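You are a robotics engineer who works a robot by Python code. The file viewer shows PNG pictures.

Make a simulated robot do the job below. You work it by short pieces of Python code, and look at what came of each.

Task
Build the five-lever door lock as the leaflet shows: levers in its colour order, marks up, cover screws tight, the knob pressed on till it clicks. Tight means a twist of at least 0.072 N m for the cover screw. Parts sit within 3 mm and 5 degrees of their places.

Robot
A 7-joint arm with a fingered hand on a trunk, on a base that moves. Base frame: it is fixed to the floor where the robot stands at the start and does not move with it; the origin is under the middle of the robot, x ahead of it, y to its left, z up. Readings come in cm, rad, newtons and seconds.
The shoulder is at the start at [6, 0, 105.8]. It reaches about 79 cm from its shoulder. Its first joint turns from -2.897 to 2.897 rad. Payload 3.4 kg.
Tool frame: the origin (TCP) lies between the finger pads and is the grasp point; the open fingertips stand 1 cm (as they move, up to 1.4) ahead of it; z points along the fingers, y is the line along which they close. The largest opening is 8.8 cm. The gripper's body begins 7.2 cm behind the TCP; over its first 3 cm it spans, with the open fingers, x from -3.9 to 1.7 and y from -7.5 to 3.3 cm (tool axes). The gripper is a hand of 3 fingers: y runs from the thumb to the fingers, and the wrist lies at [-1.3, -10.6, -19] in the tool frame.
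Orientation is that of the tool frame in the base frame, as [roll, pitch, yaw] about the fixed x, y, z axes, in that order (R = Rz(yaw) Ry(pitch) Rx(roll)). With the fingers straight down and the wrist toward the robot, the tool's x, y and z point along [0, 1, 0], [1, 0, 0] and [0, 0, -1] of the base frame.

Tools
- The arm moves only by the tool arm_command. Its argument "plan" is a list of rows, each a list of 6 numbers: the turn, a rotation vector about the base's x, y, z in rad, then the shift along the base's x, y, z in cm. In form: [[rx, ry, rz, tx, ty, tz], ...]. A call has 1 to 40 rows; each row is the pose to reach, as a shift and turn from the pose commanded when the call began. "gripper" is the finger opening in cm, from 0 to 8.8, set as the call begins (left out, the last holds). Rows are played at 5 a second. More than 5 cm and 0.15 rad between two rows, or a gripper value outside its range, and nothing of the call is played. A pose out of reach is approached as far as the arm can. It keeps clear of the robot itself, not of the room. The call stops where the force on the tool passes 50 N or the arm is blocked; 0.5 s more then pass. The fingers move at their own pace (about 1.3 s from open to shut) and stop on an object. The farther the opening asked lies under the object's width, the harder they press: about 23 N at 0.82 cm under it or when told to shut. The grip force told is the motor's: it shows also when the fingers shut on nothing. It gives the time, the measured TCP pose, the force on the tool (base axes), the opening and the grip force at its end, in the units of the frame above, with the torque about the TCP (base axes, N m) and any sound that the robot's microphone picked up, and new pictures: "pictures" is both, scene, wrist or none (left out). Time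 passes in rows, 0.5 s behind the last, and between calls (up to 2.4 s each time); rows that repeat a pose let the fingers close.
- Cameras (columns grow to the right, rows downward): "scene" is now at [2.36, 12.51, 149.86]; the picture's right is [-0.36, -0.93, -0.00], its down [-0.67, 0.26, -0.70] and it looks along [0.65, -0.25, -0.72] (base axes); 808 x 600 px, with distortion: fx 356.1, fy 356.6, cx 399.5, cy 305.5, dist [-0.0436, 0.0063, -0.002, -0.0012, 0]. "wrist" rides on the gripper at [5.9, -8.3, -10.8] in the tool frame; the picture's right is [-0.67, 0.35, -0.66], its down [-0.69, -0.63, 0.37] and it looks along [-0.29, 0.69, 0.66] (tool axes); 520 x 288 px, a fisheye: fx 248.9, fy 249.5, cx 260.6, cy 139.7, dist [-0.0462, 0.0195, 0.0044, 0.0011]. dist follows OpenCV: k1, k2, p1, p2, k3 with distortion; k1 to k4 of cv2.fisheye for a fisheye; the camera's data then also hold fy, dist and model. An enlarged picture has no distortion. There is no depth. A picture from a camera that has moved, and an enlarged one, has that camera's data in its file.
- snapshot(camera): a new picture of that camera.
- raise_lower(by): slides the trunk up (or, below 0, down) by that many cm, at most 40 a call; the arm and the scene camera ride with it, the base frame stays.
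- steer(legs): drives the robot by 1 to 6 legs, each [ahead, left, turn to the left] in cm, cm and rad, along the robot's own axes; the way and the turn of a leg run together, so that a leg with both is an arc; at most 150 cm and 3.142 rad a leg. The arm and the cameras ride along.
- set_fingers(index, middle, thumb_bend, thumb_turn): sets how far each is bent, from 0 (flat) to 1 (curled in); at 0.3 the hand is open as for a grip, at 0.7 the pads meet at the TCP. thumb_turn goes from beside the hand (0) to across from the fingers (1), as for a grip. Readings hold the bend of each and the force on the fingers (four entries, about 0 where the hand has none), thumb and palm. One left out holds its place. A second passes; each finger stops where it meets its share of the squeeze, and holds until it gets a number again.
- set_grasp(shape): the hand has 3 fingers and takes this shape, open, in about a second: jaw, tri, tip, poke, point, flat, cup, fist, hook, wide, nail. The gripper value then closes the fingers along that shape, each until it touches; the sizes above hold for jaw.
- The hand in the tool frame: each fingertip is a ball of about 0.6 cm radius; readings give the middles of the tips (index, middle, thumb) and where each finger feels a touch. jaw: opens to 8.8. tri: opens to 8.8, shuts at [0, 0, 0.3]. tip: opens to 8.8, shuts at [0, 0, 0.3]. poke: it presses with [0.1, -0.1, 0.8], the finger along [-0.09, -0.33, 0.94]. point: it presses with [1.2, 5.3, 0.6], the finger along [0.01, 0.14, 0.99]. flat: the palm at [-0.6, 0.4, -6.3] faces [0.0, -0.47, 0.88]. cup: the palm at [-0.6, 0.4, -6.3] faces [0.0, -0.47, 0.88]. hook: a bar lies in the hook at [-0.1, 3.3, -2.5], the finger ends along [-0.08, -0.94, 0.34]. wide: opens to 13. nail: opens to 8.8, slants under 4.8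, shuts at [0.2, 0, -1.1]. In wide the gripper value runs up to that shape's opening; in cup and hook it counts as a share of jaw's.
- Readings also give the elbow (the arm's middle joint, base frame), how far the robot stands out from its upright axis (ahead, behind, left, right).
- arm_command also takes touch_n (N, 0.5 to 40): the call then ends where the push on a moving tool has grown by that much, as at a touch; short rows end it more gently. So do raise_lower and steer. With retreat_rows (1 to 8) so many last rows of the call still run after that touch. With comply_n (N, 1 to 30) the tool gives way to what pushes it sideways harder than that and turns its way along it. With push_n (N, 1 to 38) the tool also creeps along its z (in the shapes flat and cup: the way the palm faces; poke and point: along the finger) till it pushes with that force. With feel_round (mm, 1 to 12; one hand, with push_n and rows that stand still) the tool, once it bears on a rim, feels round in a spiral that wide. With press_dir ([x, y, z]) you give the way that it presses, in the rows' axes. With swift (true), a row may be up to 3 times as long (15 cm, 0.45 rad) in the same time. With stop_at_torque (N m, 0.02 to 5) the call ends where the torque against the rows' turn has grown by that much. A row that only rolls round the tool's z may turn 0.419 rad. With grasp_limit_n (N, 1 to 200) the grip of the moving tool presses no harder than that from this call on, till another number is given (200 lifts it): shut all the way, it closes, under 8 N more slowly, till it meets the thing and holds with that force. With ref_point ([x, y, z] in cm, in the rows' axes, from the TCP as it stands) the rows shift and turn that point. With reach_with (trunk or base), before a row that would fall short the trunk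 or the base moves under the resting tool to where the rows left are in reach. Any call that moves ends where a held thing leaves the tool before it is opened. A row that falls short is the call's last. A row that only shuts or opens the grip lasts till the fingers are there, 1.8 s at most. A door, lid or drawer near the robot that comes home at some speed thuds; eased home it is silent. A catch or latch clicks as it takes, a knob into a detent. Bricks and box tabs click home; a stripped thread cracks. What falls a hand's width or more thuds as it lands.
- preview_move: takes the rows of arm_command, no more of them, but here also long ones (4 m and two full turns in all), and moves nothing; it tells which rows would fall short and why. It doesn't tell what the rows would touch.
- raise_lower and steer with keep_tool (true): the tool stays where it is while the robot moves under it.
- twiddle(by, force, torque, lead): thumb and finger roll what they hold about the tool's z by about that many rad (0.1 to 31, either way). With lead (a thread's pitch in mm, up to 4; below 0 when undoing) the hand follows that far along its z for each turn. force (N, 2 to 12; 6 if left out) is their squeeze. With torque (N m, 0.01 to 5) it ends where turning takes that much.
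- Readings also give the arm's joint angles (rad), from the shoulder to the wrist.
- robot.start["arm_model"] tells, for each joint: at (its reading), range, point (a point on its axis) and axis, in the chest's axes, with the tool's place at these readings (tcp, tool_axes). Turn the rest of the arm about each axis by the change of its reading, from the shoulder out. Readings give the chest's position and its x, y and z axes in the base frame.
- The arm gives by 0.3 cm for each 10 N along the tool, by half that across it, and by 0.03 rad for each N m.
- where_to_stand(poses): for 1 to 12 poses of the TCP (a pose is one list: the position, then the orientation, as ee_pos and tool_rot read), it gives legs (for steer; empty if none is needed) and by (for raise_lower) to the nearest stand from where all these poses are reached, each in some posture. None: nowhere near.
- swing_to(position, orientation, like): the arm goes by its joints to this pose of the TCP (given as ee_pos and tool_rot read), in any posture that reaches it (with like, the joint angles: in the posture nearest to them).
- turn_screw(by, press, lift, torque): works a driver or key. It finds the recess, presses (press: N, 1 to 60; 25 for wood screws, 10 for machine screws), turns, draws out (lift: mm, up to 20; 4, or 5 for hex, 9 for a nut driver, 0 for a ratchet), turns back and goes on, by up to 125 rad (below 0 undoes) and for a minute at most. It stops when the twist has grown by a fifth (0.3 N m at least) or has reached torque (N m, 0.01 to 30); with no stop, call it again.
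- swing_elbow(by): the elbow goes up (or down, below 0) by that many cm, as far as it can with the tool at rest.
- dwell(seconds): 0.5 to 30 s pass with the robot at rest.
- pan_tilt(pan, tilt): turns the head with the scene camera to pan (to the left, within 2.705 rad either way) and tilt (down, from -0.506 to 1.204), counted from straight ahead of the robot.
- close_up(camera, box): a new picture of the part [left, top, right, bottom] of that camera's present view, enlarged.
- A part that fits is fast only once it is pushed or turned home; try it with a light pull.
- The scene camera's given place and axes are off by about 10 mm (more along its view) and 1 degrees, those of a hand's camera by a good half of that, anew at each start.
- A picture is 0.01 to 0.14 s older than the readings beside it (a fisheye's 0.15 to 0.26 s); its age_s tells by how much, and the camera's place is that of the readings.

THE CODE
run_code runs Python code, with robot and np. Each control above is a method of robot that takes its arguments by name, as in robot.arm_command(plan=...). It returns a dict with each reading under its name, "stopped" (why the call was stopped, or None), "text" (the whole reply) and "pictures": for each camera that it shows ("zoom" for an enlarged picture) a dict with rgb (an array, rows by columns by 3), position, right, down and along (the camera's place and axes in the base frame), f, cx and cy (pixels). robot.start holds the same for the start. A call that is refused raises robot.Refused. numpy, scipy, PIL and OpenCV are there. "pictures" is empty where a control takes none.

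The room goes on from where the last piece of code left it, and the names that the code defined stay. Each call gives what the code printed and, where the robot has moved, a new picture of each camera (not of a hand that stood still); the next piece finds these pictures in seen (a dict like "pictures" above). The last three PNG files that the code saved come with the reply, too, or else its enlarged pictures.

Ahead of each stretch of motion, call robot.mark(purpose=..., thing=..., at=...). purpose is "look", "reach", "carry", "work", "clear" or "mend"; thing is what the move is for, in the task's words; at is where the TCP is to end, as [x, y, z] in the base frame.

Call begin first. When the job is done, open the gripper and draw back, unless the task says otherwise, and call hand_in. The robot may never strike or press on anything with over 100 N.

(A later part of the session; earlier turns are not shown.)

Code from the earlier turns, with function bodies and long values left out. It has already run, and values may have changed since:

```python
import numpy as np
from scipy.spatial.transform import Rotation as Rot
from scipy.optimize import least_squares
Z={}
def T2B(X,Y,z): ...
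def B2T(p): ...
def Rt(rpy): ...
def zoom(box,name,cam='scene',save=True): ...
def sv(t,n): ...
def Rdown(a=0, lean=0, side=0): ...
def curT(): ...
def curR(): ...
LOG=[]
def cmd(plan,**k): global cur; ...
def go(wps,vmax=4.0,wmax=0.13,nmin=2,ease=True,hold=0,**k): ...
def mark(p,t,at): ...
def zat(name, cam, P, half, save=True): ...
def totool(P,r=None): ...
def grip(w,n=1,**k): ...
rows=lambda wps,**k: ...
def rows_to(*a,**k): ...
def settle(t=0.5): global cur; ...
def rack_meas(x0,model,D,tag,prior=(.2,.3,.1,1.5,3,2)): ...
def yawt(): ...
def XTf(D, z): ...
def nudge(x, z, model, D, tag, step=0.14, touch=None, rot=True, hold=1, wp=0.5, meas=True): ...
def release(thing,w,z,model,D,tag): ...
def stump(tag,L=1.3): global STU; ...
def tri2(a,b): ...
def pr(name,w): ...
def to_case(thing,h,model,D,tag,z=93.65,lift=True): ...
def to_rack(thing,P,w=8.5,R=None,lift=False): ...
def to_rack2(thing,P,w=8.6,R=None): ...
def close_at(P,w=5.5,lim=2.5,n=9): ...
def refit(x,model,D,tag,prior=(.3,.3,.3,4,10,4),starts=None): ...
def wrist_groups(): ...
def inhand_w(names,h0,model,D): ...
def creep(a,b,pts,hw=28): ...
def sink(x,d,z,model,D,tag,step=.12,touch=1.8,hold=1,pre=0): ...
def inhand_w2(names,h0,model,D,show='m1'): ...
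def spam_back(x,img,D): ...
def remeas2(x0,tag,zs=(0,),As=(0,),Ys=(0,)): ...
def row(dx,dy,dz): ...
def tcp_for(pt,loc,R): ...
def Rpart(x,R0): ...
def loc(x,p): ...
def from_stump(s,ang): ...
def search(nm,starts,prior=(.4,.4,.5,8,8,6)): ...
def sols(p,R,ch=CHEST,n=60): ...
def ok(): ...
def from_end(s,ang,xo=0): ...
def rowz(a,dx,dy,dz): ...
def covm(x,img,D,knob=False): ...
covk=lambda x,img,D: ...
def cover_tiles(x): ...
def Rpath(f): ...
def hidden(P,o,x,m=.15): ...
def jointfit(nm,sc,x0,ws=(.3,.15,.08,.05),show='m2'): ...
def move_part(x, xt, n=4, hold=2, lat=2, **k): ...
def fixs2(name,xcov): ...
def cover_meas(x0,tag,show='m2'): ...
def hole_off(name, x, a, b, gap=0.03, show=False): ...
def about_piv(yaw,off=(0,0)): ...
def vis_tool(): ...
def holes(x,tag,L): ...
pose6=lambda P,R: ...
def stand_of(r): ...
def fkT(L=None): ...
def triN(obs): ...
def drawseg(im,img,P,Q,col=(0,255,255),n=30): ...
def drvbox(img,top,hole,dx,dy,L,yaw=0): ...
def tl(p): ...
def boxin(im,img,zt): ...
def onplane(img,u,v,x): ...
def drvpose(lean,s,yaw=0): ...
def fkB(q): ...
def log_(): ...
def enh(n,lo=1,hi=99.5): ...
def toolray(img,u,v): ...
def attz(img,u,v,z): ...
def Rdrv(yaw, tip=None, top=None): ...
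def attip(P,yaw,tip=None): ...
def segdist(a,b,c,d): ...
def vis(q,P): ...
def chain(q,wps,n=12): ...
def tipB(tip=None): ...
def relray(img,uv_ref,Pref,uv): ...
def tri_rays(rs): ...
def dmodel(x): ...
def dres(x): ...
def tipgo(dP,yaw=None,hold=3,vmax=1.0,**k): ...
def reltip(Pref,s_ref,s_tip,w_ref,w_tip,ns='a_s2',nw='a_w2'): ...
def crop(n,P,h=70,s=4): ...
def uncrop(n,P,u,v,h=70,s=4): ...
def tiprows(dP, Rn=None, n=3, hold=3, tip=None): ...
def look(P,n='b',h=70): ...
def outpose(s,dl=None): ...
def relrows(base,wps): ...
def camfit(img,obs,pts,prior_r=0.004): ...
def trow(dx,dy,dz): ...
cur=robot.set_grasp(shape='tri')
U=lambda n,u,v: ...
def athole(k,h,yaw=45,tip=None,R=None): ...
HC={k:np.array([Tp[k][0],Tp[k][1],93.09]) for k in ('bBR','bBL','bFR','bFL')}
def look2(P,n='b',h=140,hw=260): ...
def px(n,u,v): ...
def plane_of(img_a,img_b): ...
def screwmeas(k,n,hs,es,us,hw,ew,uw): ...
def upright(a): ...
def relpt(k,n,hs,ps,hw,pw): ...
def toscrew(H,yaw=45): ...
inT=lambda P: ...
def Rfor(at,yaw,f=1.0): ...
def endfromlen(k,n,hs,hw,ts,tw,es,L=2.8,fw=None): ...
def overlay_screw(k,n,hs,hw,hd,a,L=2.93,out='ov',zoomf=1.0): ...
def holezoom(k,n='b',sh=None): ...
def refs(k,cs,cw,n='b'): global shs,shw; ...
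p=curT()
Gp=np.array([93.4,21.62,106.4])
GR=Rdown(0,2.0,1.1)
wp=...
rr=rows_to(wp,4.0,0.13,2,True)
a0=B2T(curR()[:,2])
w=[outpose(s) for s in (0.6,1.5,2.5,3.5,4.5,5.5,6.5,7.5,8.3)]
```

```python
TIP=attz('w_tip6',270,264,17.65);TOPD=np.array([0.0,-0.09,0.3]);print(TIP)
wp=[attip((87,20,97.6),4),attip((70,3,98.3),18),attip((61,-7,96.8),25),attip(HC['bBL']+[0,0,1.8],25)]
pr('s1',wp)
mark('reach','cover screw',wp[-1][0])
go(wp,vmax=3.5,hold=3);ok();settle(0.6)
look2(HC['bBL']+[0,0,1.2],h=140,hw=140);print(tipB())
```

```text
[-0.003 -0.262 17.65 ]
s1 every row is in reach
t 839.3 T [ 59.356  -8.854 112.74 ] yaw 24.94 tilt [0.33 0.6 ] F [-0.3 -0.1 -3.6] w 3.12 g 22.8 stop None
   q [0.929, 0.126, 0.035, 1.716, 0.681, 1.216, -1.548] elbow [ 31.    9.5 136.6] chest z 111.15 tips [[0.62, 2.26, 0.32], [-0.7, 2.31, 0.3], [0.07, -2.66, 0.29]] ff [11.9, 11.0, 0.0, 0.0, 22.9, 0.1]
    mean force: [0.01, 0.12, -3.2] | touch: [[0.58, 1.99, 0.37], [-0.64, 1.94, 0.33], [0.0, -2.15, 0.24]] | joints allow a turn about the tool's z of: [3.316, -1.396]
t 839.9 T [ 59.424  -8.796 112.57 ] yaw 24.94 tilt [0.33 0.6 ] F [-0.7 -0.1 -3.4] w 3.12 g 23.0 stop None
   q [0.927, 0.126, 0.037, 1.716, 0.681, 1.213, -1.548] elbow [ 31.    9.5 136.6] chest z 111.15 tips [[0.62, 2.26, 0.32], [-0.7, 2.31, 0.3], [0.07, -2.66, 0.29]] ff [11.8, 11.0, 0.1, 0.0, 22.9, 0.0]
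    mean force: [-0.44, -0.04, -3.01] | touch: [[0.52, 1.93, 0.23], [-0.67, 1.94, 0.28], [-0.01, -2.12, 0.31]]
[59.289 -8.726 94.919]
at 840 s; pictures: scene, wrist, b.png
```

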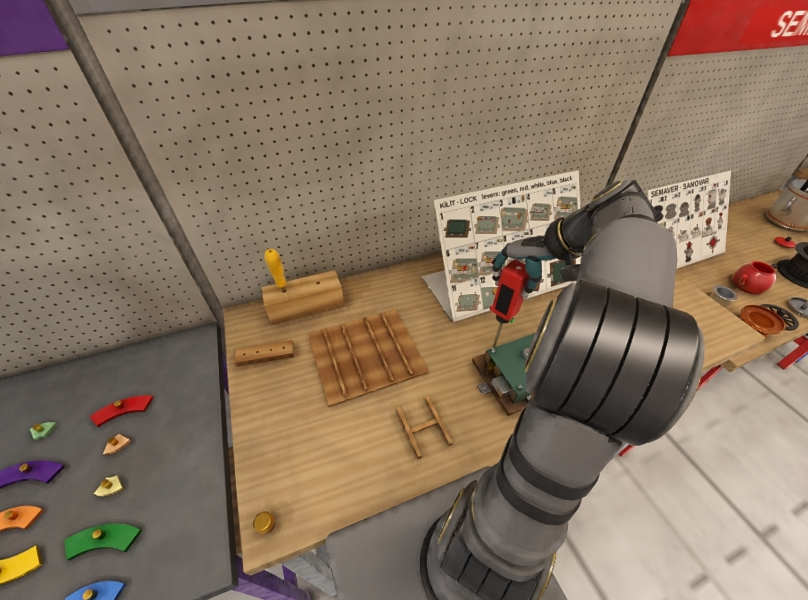

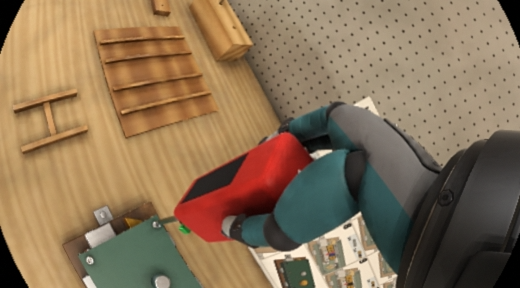

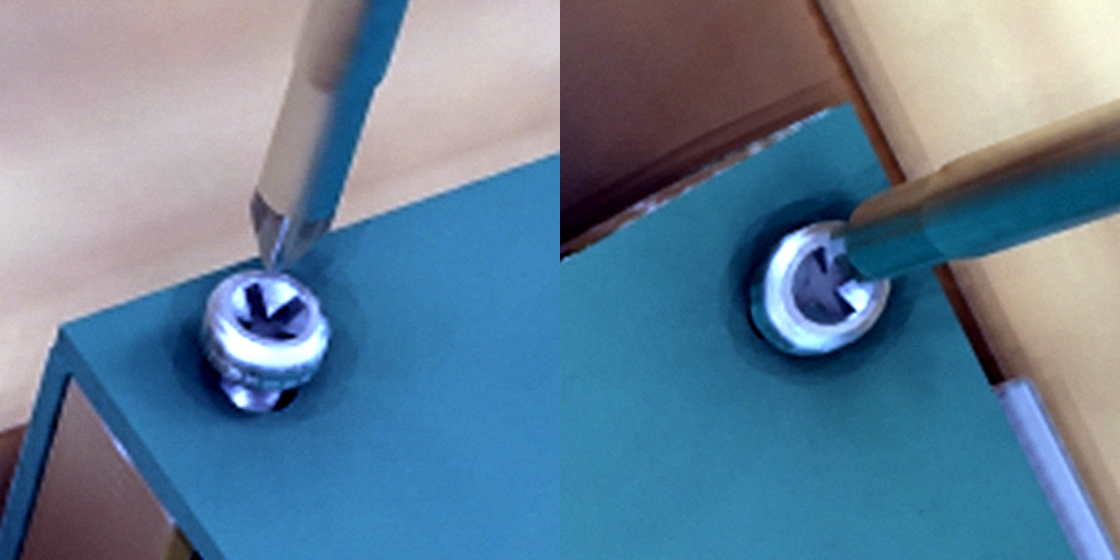

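```python
o,d,sh=relray('b_s',px('b',259,383)[1:],HC['bBL'],px('b',62,325)[1:]);K=B2T(o+d*(93.09-o[2])/d[2]);print('corner',K)
hs,hw=refs('bBL',(62,325),(850,102))
print('head',relpt('bBL','b',hs,(269,305),hw,(829,284)));print('tip',relpt('bBL','b',hs,(275,268),hw,(836,256)))
zat('a_s4','scene',HC['bBL']+[0,0,17],30);zoom([170,130,270,230],'a_w3','wrist');zoom([146,212,166,232],'tz','wrist');sv((255*(Z['tz']['rgb']/255.)**0.6).astype(np.uint8),'tz')
```

```text
corner [60.422 -7.75  93.09 ]
[0.06 0.04 0.01] [-0.01  0.03 -0.  ]
head (array([0.052, 0.039, 0.88 ]), [0.032, 0.032], array([-0.18, -0.16, 18.59]))
tip (array([-0.08 ,  0.233,  1.595]), [0.021, 0.021], array([ 0.06, -0.19, 17.88]))
at 840 s; pictures: a_s4.png, a_w3.png, tz.png
```

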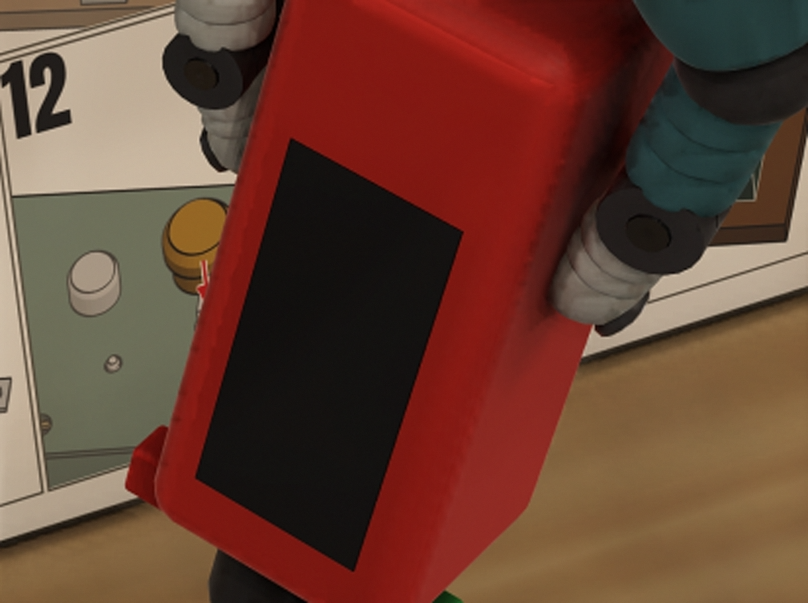

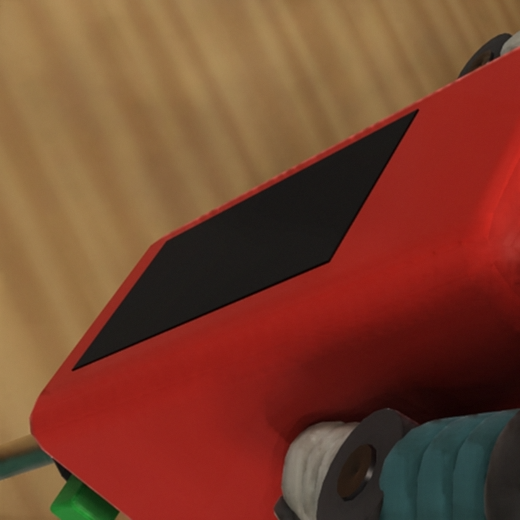

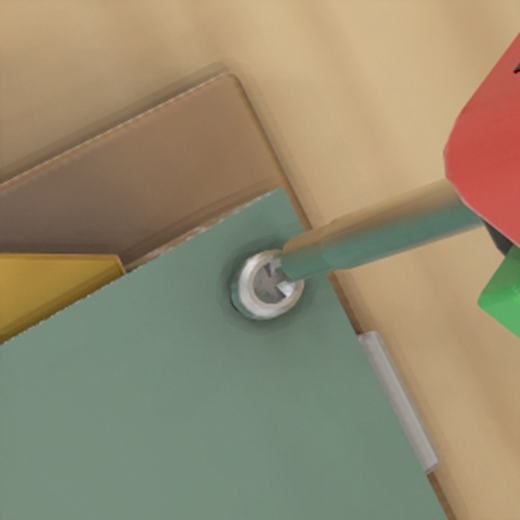

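```python
obsS=[('a_s4',291,138),('a_s4',463,232),('a_s4',355,571),('a_s4',195,478),px('b',275,268)]
obsW=[('a_w3',418,110),('a_w3',330,262),('a_w3',72,370),('a_w3',165,241),px('b',836,256)]
ee=np.array(cur['ee_pos']);RT_=Rt(cur['tool_rot'])
r=least_squares(dres,np.r_[0,-.4,17.7,0,0,0,2.8,6.2,2,-15.5,0,0,0]);x=r.x
ax_=Rot.from_rotvec(x[3:6]).as_matrix()[:,2];print(x.round(3),np.abs(r.fun).max().round(1),'axis',ax_,'at grasp',x[:3]+ax_*(0.3-x[2])/ax_[2],'bench tilt',np.degrees(B2T(RT_@ax_)[:2]))
```

```text
[  0.073  -0.202  17.865   0.008   0.006   0.008   2.582   6.402   2.122 -15.88    0.04   -0.006   0.022] 0.9 axis [ 0.006 -0.008  1.   ] at grasp [-0.04 -0.06  0.3 ] bench tilt [-0.245  0.733]
at 840 s; pictures: none, as the robot has not moved
```

```python
TIP=np.array([0.07,-0.2,17.87]);TOPD=np.array([-0.04,-0.06,0.3])
cmd([row(0.08,-0.14,-0.2),row(0.12,-0.2,-0.5)]+[row(0.12,-0.2,-0.5)]*4);ok()
look2(HC['bBL']+[0,0,1.0],h=140,hw=140);print(tipB(),fkT())
```

```text
t 841.2 T [ 59.515  -8.918 112.17 ] yaw 24.94 tilt [0.33 0.6 ] F [ 0.   0.7 -3.2] w 3.12 g 23.0 stop None
   q [0.929, 0.14, 0.037, 1.714, 0.682, 1.206, -1.555] elbow [ 31.4   9.5 136.6] chest z 111.15 tips [[0.62, 2.26, 0.32], [-0.7, 2.31, 0.3], [0.07, -2.66, 0.29]] ff [11.8, 11.0, 0.1, 0.0, 22.8, 0.0]
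    mean force: [-0.14, -0.08, -3.44] | touch: [[0.57, 1.97, 0.28], [-0.63, 1.98, 0.36], [0.07, -2.21, 0.29]] | joints allow a turn about the tool's z of: [3.316, -1.396]
[59.407 -8.753 94.3  ] [ 59.517  -9.181 112.174]
at 841 s; pictures: scene, wrist, b.png
```

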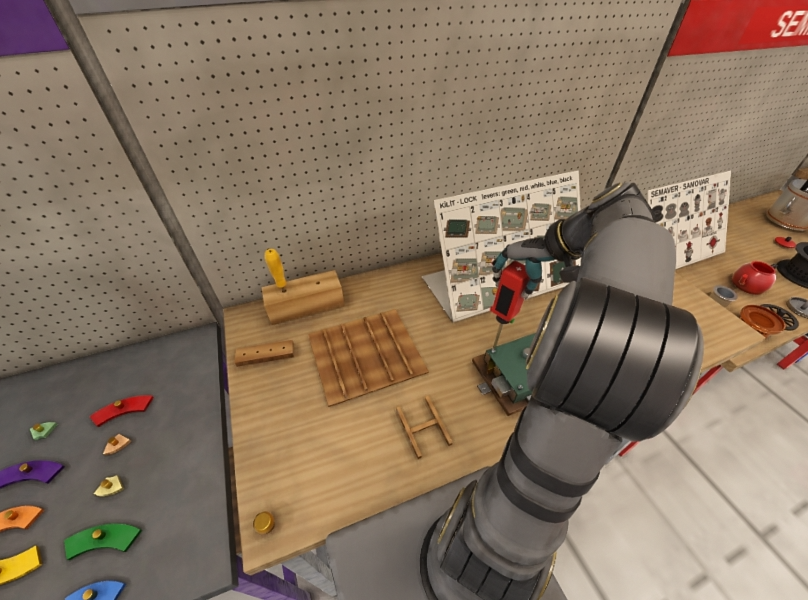

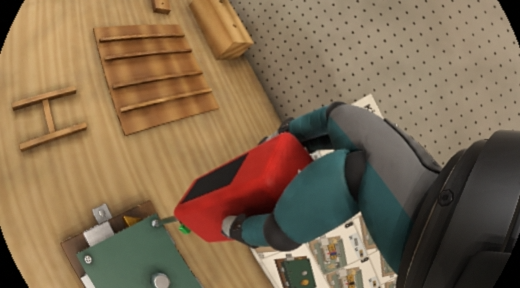

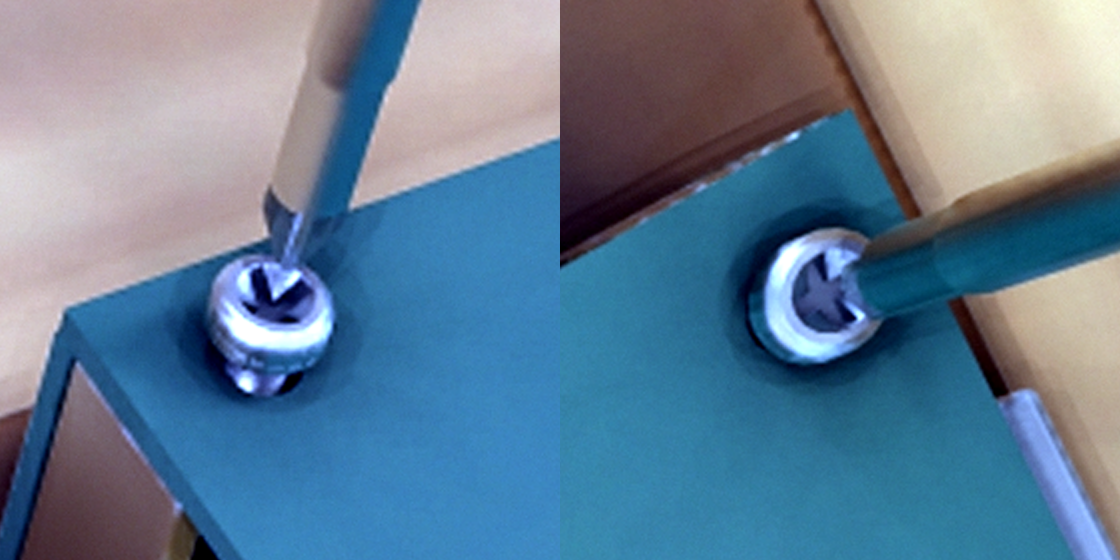

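```python
mark('work','cover screw',curT()+[0,0,-1.0])
z0=fkT()[2]
cmd([row(-0.03,0.03,-0.25),row(-0.03,0.03,-0.45)]+[row(-0.03,0.03,-0.45)]*13,push_n=11)
print(fkT()[2]-z0,'torque',B2T(np.array(cur['wrist_torque'])));look2(HC['bBL']+[0,0,0.8],h=140,hw=140)
```

```text
t 844.5 T [ 59.508  -8.93  111.34 ] yaw 25.06 tilt [0.65 0.18] F [ 0.4 -0.4  5.8] w 3.17 g 23.3 stop None
   q [0.927, 0.141, 0.035, 1.744, 0.693, 1.178, -1.583] elbow [ 31.2   9.3 136.3] chest z 111.15 tips [[0.77, 2.31, 0.29], [-0.72, 2.19, 0.29], [0.07, -2.66, 0.29]] ff [11.9, 10.8, 0.0, 0.0, 22.8, 0.1]
    mean force: [-0.07, -0.12, 7.84] | touch: [[0.67, 1.95, 0.31], [-0.66, 1.88, 0.28], [-0.04, -2.24, 0.3]] | joints allow a turn about the tool's z of: [3.491, -1.396]
-0.9384299184762597 torque [0.01  0.044 0.   ]
at 845 s; pictures: scene, wrist, b.png
```

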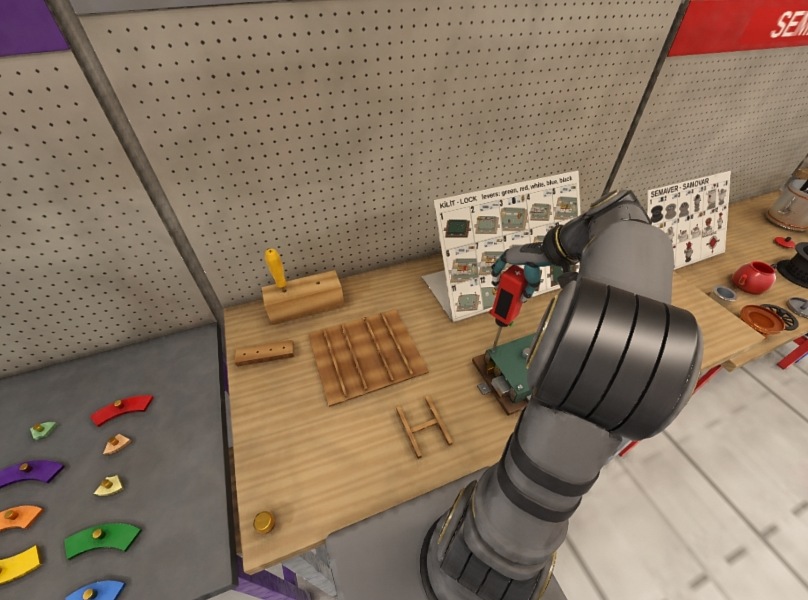

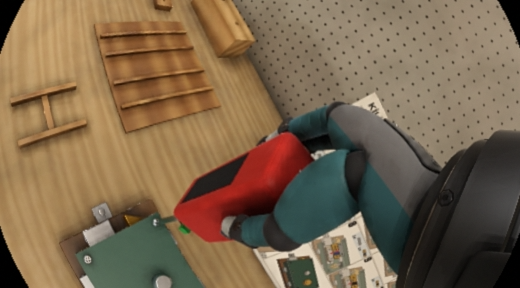

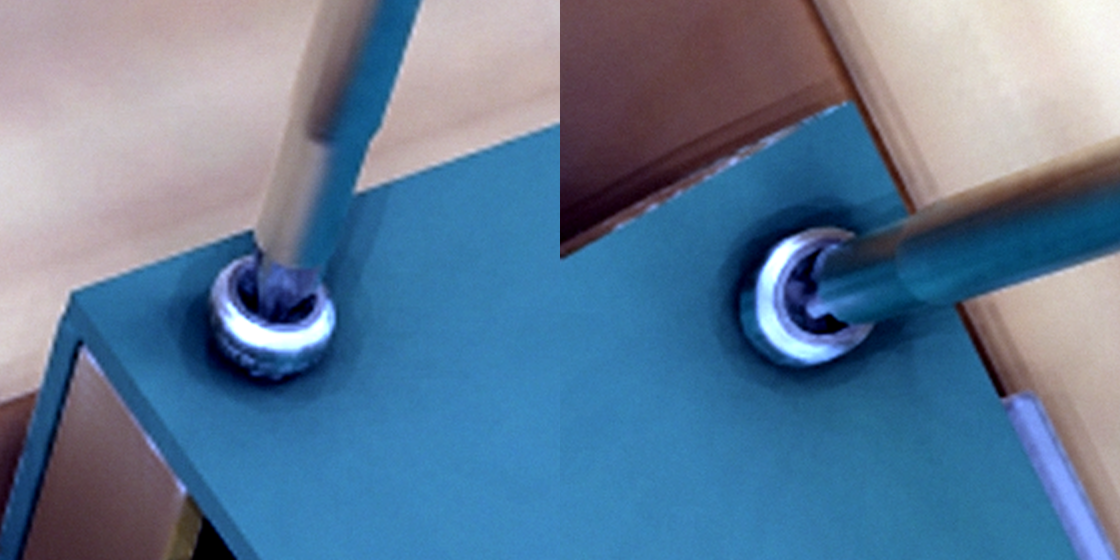

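```python
z0=fkT()[2]
cmd([[0.]*6]*12,push_n=11)
print(fkT()[2]-z0,'torque',B2T(np.array(cur['wrist_torque'])));look2(HC['bBL']+[0,0,0.8],h=140,hw=140)
```

```text
t 850.5 T [ 59.602  -8.979 110.88 ] yaw 25.17 tilt [0.7 0.2] F [ 0.  -0.9  8.4] w 3.07 g 22.8 stop None
   q [0.927, 0.145, 0.035, 1.749, 0.695, 1.173, -1.592] elbow [ 31.4   9.4 136.4] chest z 111.15 tips [[0.69, 2.16, 0.32], [-0.72, 2.19, 0.29], [0.23, -2.58, 0.3]] ff [12.8, 10.4, 0.0, 0.1, 23.4, 0.0]
    mean force: [-0.17, 0.2, 6.68] | touch: [[0.69, 1.94, 0.27], [-0.77, 1.87, 0.39], [0.16, -2.28, 0.24]] | joints allow a turn about the tool's z of: [3.491, -1.396]
-0.30601486984961923 torque [-0.022  0.046  0.11 ]
at 851 s; pictures: scene, wrist, b.png
```

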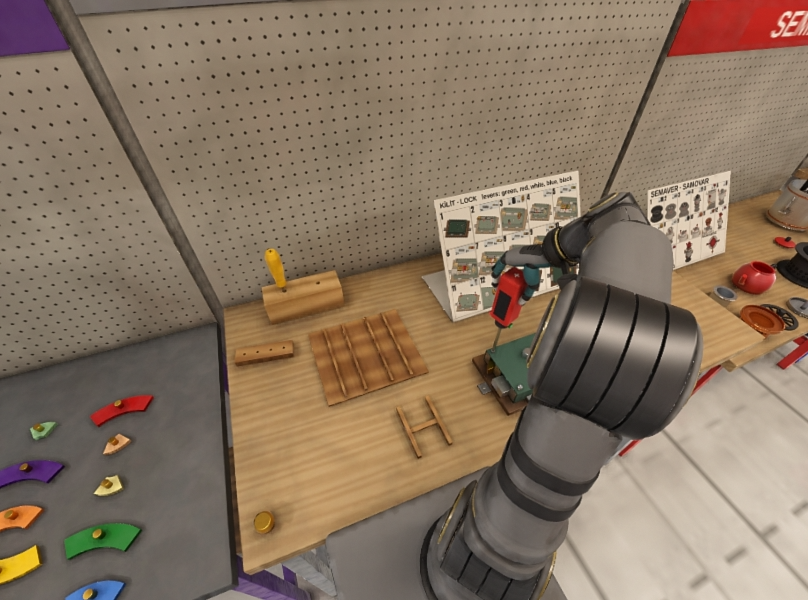

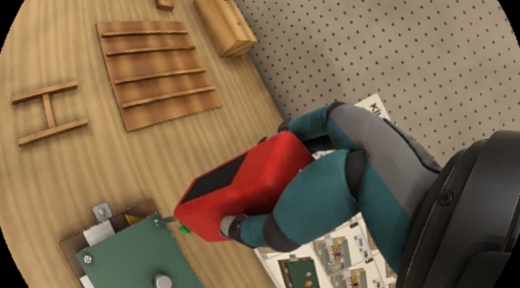

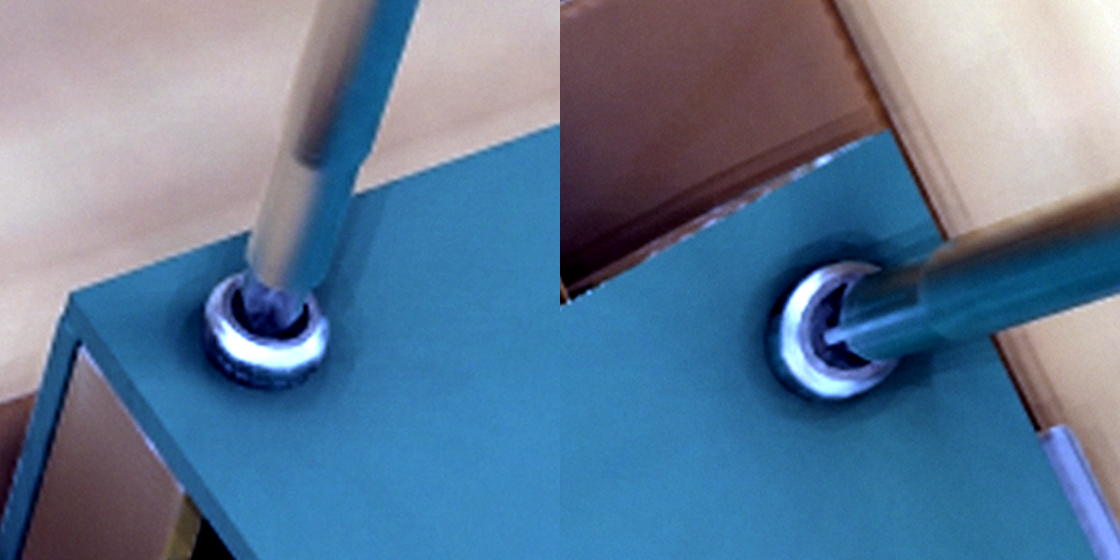

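```python
for i in range(2):
    settle(0.5);print('torque',B2T(np.array(cur['wrist_torque'])))
print(cur['text'][-300:])
print('free-air torque z',np.mean([L['wrist_torque'][2] for L in LOG if 834<L['time_s']<842]),np.std([L['wrist_torque'][2] for L in LOG if 720<L['time_s']<825]))
look2(HC['bBL']+[0,0,0.8],h=140,hw=140)
```

```text
t 852.4 T [ 59.588  -8.962 110.92 ] yaw 25.29 tilt [0.7 0.2] F [-1.4 -0.1  7.9] w 3.08 g 22.4 stop None
   q [0.927, 0.147, 0.035, 1.747, 0.695, 1.175, -1.592] elbow [ 31.3   9.  136.3] chest z 111.03 tips [[0.71, 2.19, 0.34], [-0.75, 2.12, 0.33], [0.4, -2.68, 0.15]] ff [13.2, 9.1, 0.1, 0.0, 22.7, 0.1]
    mean force: [-0.57, -0.36, 6.95] | touch: [[0.68, 1.91, 0.37], [-0.65, 1.8, 0.33], [0.4, -2.26, 0.19]]
torque [-0.014  0.058 -0.03 ]
t 853.0 T [ 59.498  -9.056 110.83 ] yaw 25.34 tilt [0.65 0.31] F [-0.  -0.2  7. ] w 3.08 g 23.0 stop None
   q [0.927, 0.147, 0.035, 1.749, 0.695, 1.175, -1.595] elbow [ 31.3   9.  136.3] chest z 111.02 tips [[0.81, 2.11, 0.19], [-0.65, 2.43, 0.25], [-0.26, -2.66, 0.27]] ff [12.4, 10.8, 0.0, 0.0, 23.7, 0.0]
    mean force: [-0.76, 0.39, 6.22] | touch: [[0.75, 1.78, 0.31], [-0.67, 2.1, 0.33], [-0.18, -2.3, 0.27]]
torque [-0.031  0.044  0.14 ]
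2.54, 1.32, 136.3]
trunk travel left (down, up): [-58.4, 0.6]
robot x, y, heading: [23.62, 9.53, -0.24]
stands out: [44.1, 27.4, 26.6, 34.7]
chest position: [23.69, 9.45, 111.02]
chest axes: [[0.9705, -0.2412, 0.0009], [0.2412, 0.9705, -0.0003], [-0.0008, 0.0005, 1.0]]
head pan, tilt: [-0.37, 0.801]
free-air torque z 0.0175 0.017689703780298605
at 853 s; pictures: scene, wrist, b.png
```

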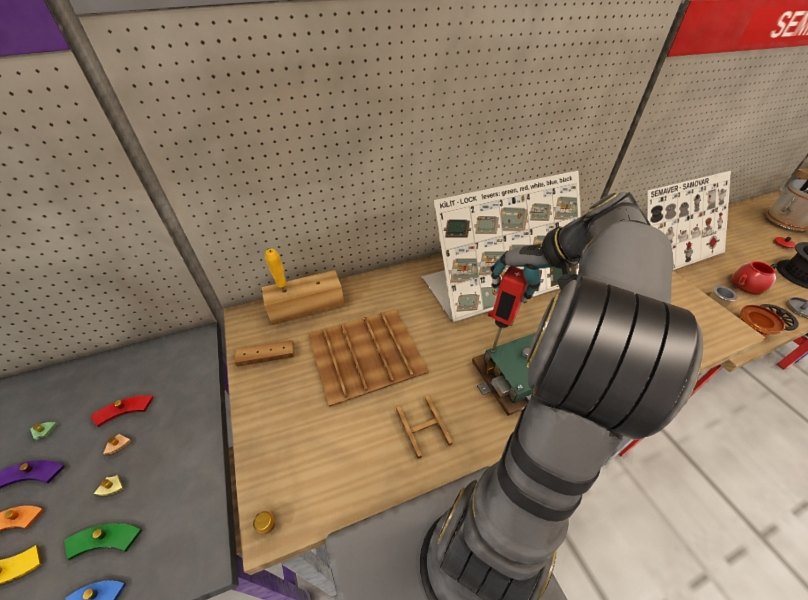

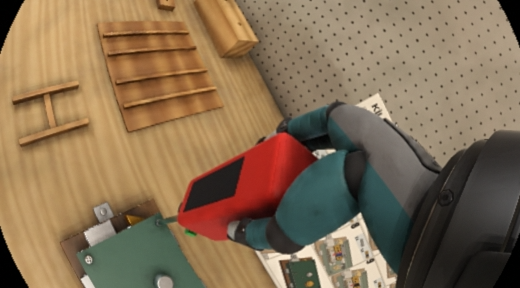

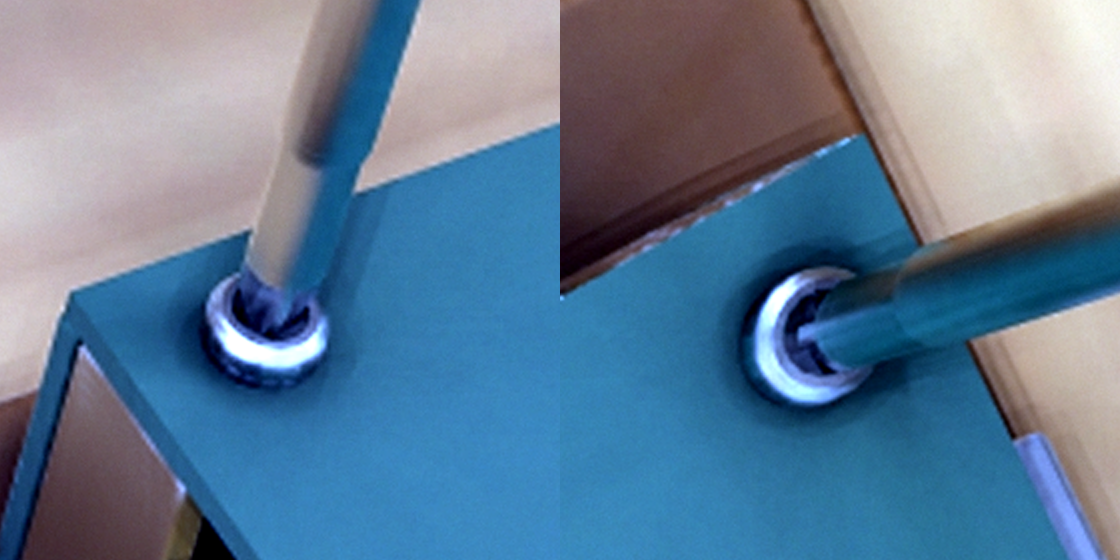

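```python
cmd([row(0,0,z) for z in (0.6,1.3,2.0,2.0,2.0)])
look2(HC['bBL']+[0,0,1.0],h=140,hw=140);zat('a_s4','scene',HC['bBL']+[0,0,17],40);zoom([140,100,300,260],'a_w3','wrist')
```

```text
t 854.2 T [ 59.547  -8.921 112.67 ] yaw 25.00 tilt [0.68 0.38] F [-0.2 -0.9 -2.7] w 2.9 g 23.2 stop None
   q [0.923, 0.133, 0.031, 1.71, 0.682, 1.211, -1.553] elbow [ 31.1   9.6 136.9] chest z 111.09 tips [[0.76, 2.22, 0.4], [-0.74, 2.2, 0.38], [0.3, -2.56, 0.29]] ff [12.2, 11.6, 0.1, 0.1, 23.8, 0.0]
    mean force: [0.44, 0.06, -2.99] | touch: [[0.76, 1.92, 0.4], [-0.78, 1.96, 0.38], [0.25, -2.29, 0.32]] | joints allow a turn about the tool's z of: [3.316, -1.222]
at 854 s; pictures: scene, wrist, b.png, a_s4.png, a_w3.png
```

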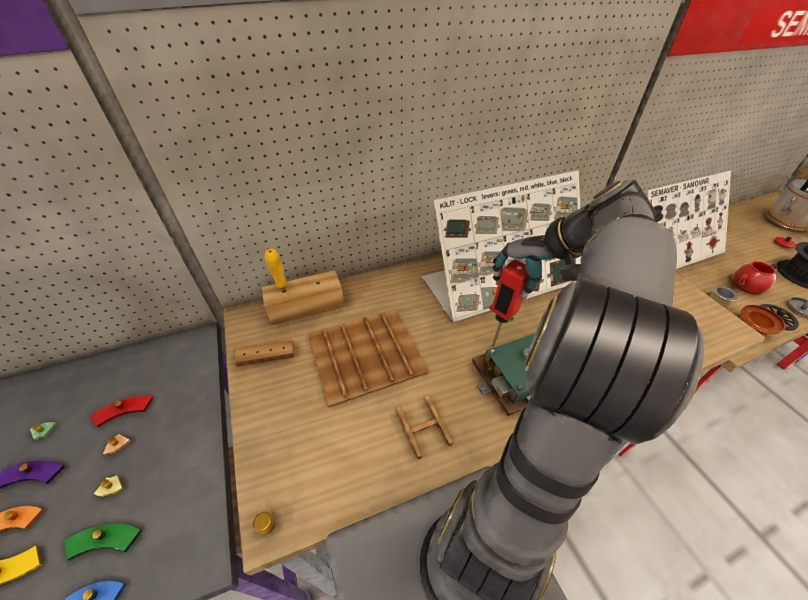

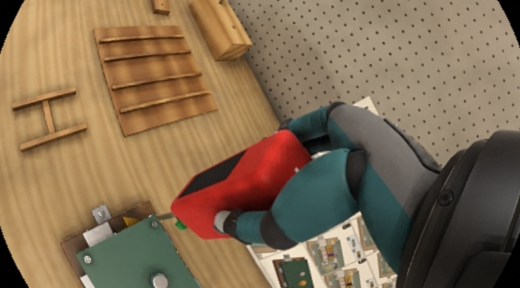

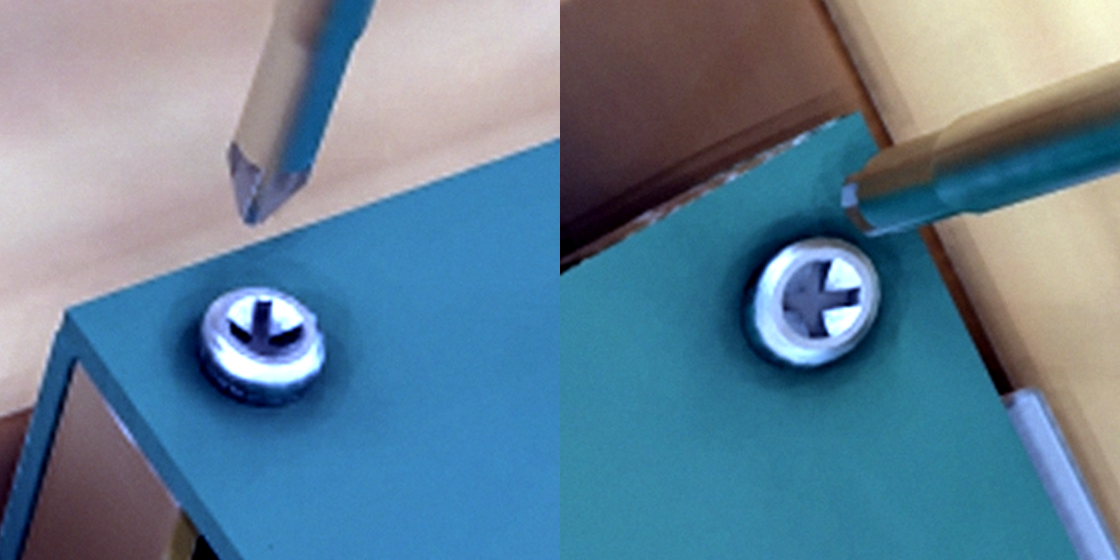

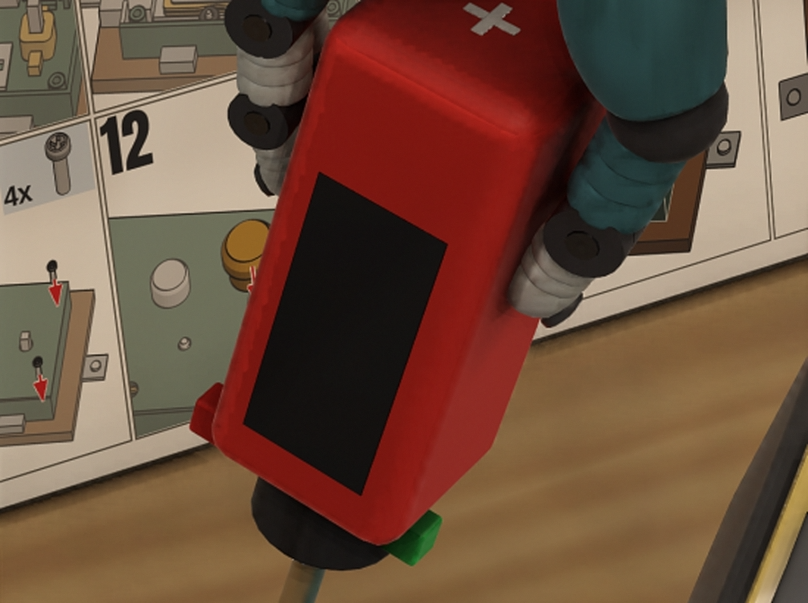

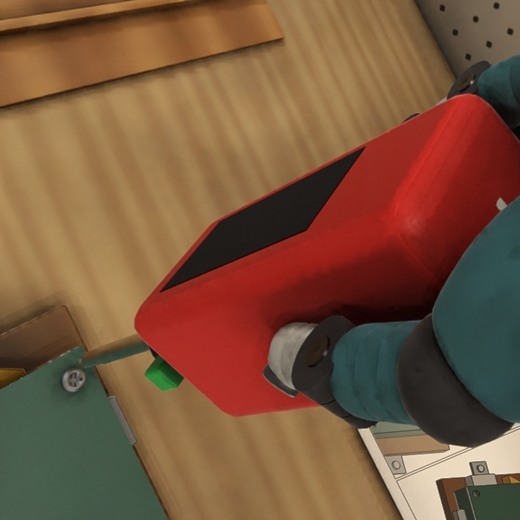

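```python
hs,hw=refs('bBL',(68,309),(860,111))
print('head',relpt('bBL','b',hs,(265,326),hw,(822,298)));tp=relpt('bBL','b',hs,(251,220),hw,(846,208));print('tip',tp)
obsS=[('a_s4',320,172),('a_s4',447,243),('a_s4',362,496),('a_s4',244,424),px('b',251,220)]
obsW=[('a_w3',363,149),('a_w3',308,229),('a_w3',160,293),('a_w3',218,221),px('b',846,208)]
ee=np.array(cur['ee_pos']);RT_=Rt(cur['tool_rot'])
r=least_squares(dres,np.r_[0,-.4,17.7,0,0,0,2.8,6.2,2,-15.5,0,0,0]);x=r.x
ax_=Rot.from_rotvec(x[3:6]).as_matrix()[:,2];print(x.round(3),np.abs(r.fun).max().round(1),'axis',ax_,'at grasp',x[:3]+ax_*(0.3-x[2])/ax_[2],'bench tilt',np.degrees(B2T(RT_@ax_)[:2]))
```

```text
[0.07 0.05 0.01] [0.03 0.1  0.01]
head (array([0.083, 0.021, 0.4  ]), [0.013, 0.013], array([ 0.02, -0.34, 19.18]))
tip (array([-0.093,  0.608,  2.163]), [0.033, 0.033], array([ 0.63, -0.23, 17.42]))
[  0.616  -0.193  17.552   0.      0.023   0.037   2.542   6.309   2.083 -15.525   0.016   0.012  -0.014] 1.3 axis [0.023 0.    1.   ] at grasp [ 0.22  -0.196  0.3  ] bench tilt [0.135 1.576]
at 854 s; pictures: none, as the robot has not moved
```

```python
TIP=np.array([0.62,-0.21,17.5]);TOPD=np.array([0.22,-0.2,0.3])
def todrive(k,yaw=25,via=None):
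    p=tipB();Pk=HC[k]+[0.03,0.03,1.5]
    wp=[attip((p+Pk)/2+[0,0,1.0] if via is None else via,yaw),attip(Pk,yaw)];pr('d',wp)
    mark('reach','cover screw',wp[-1][0]);go(wp,vmax=2.5,hold=3);ok();settle(0.5)
    look2(HC[k]+[0,0,1.1],h=140,hw=140);print(tipB()-HC[k])
todrive('bBR')
```

```text
d every row is in reach
t 856.2 T [ 59.839 -22.827 111.94 ] yaw 24.88 tilt [ 0.56 -1.  ] F [-0.  1. -3.] w 2.95 g 23.4 stop None
   q [1.042, 0.607, -0.033, 1.063, 0.67, 1.44, -1.593] elbow [ 35.7  -0.6 130.6] chest z 111.08 tips [[0.76, 2.22, 0.4], [-0.72, 2.27, 0.46], [-0.02, -2.55, 0.28]] ff [11.3, 11.6, 0.0, 0.0, 23.1, 0.1]
    mean force: [0.0, -0.47, -2.98] | touch: [[0.74, 1.88, 0.38], [-0.79, 1.97, 0.39], [-0.01, -2.34, 0.26]] | joints allow a turn about the tool's z of: [3.142, -0.349]
t 856.7 T [ 59.817 -22.822 111.95 ] yaw 24.88 tilt [ 0.56 -1.  ] F [ 0.2  1.  -2.6] w 2.95 g 23.2 stop None
   q [1.042, 0.606, -0.033, 1.065, 0.67, 1.44, -1.595] elbow [ 35.7  -0.6 130.6] chest z 111.08 tips [[0.76, 2.22, 0.4], [-0.72, 2.27, 0.46], [-0.02, -2.55, 0.28]] ff [11.5, 11.5, 0.0, 0.1, 23.0, 0.1]
    mean force: [-0.08, -0.49, -3.35] | touch: [[0.64, 1.91, 0.42], [-0.79, 2.02, 0.44], [0.11, -2.27, 0.31]]
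[ 0.147 -0.027  1.351]
at 857 s; pictures: scene, wrist, b.png
```

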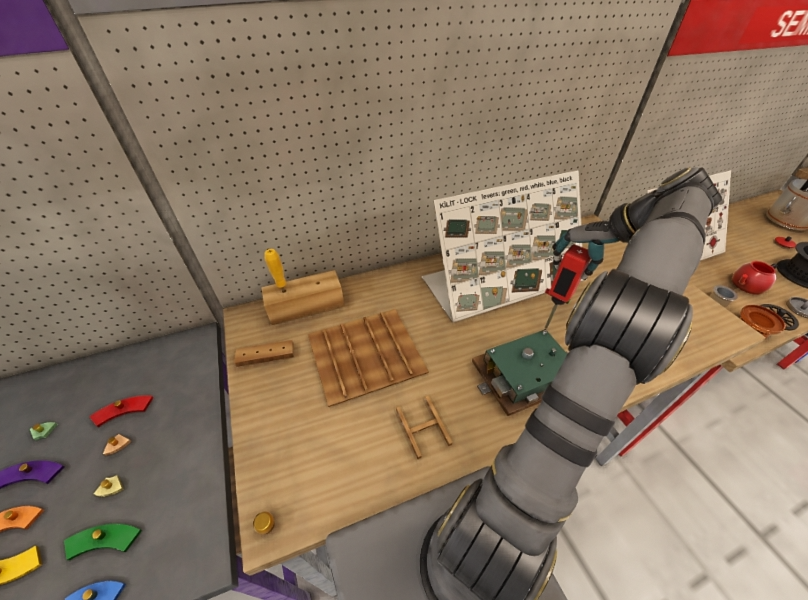

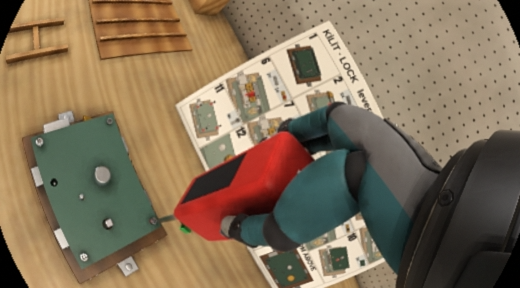

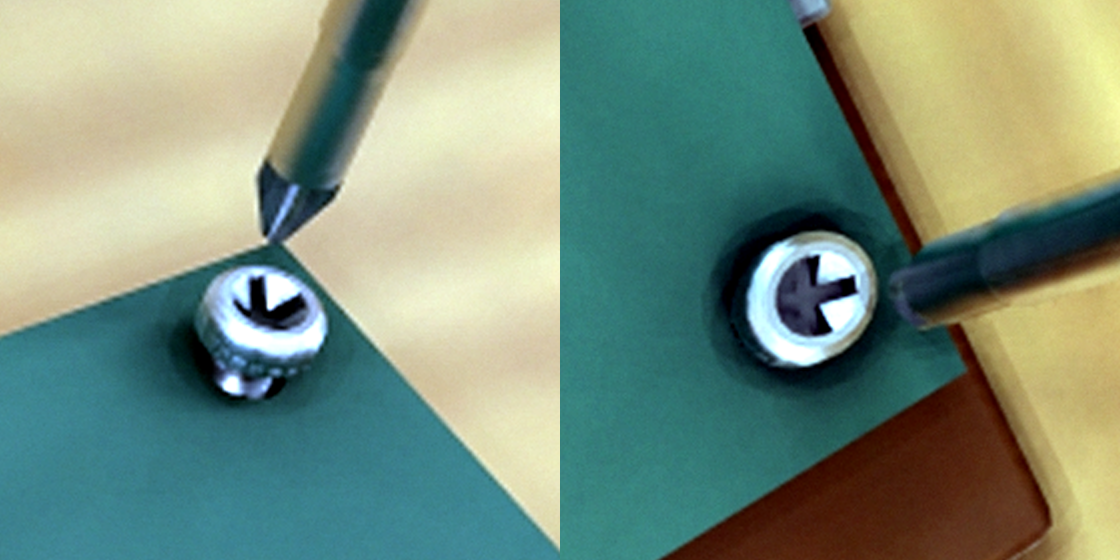

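```python
def tipvshead(k,hs_,ts_,hw_,tw_,zh=0.9):
    Ph=HC[k]+[0.05,0.03,zh];rs_=relray('b_s',px('b',*hs_)[1:],Ph,px('b',*ts_)[1:]);rw_=relray('b_w',px('b',*hw_)[1:],Ph,px('b',*tw_)[1:]);P,e=tri_rays([rs_,rw_])
    print('tip-head',(P-Ph).round(3),e,'tool',totool(T2B(*P)-rw_[2]).round(2),'shifts',B2T(rs_[2]).round(2),B2T(rw_[2]).round(2));return P-Ph,totool(T2B(*P)-rw_[2])
dv,tl_=tipvshead('bBR',(270,299),(273,240),(819,293),(897,297))
o,d,sh=relray('b_s',px('b',250,375)[1:],HC['bBR'],px('b',270,299)[1:]);print('head vs hole (z .9)',B2T(o+d*(93.99-o[2])/d[2])-HC['bBR'])
```

```text
tip-head [ 0.406 -0.295  0.135] [0.001, 0.001] tool [ 0.29 -0.17 17.86] shifts [0.05 0.01 0.02] [0.13 0.05 0.04]
head vs hole (z .9) [0.054 0.084 0.9  ]
at 857 s; pictures: none, as the robot has not moved
```

```python
TIP=np.array([0.29,-0.17,17.8]);TOPD=np.array([0.05,-0.15,0.3])
cmd([row(-0.2,0.13,0.12),row(-0.4,0.27,0.1)]+[row(-0.4,0.27,0.1)]*4);ok()
look2(HC['bBR']+[0,0,1.1],h=140,hw=140)
```

```text
t 858.0 T [ 59.252 -22.404 112.04 ] yaw 24.88 tilt [ 0.61 -1.1 ] F [-0.3 -0.6 -3.4] w 2.95 g 22.9 stop None
   q [1.047, 0.585, -0.033, 1.094, 0.67, 1.436, -1.604] elbow [ 35.5  -0.2 131.2] chest z 111.08 tips [[0.76, 2.22, 0.4], [-0.72, 2.27, 0.46], [0.23, -2.58, 0.3]] ff [12.1, 9.8, 0.0, 0.1, 22.0, 0.1]
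    mean force: [-0.29, -0.02, -3.38] | touch: [[0.72, 1.89, 0.38], [-0.78, 1.93, 0.46], [0.27, -2.39, 0.3]] | joints allow a turn about the tool's z of: [3.316, -0.524]
at 858 s; pictures: scene, wrist, b.png
```

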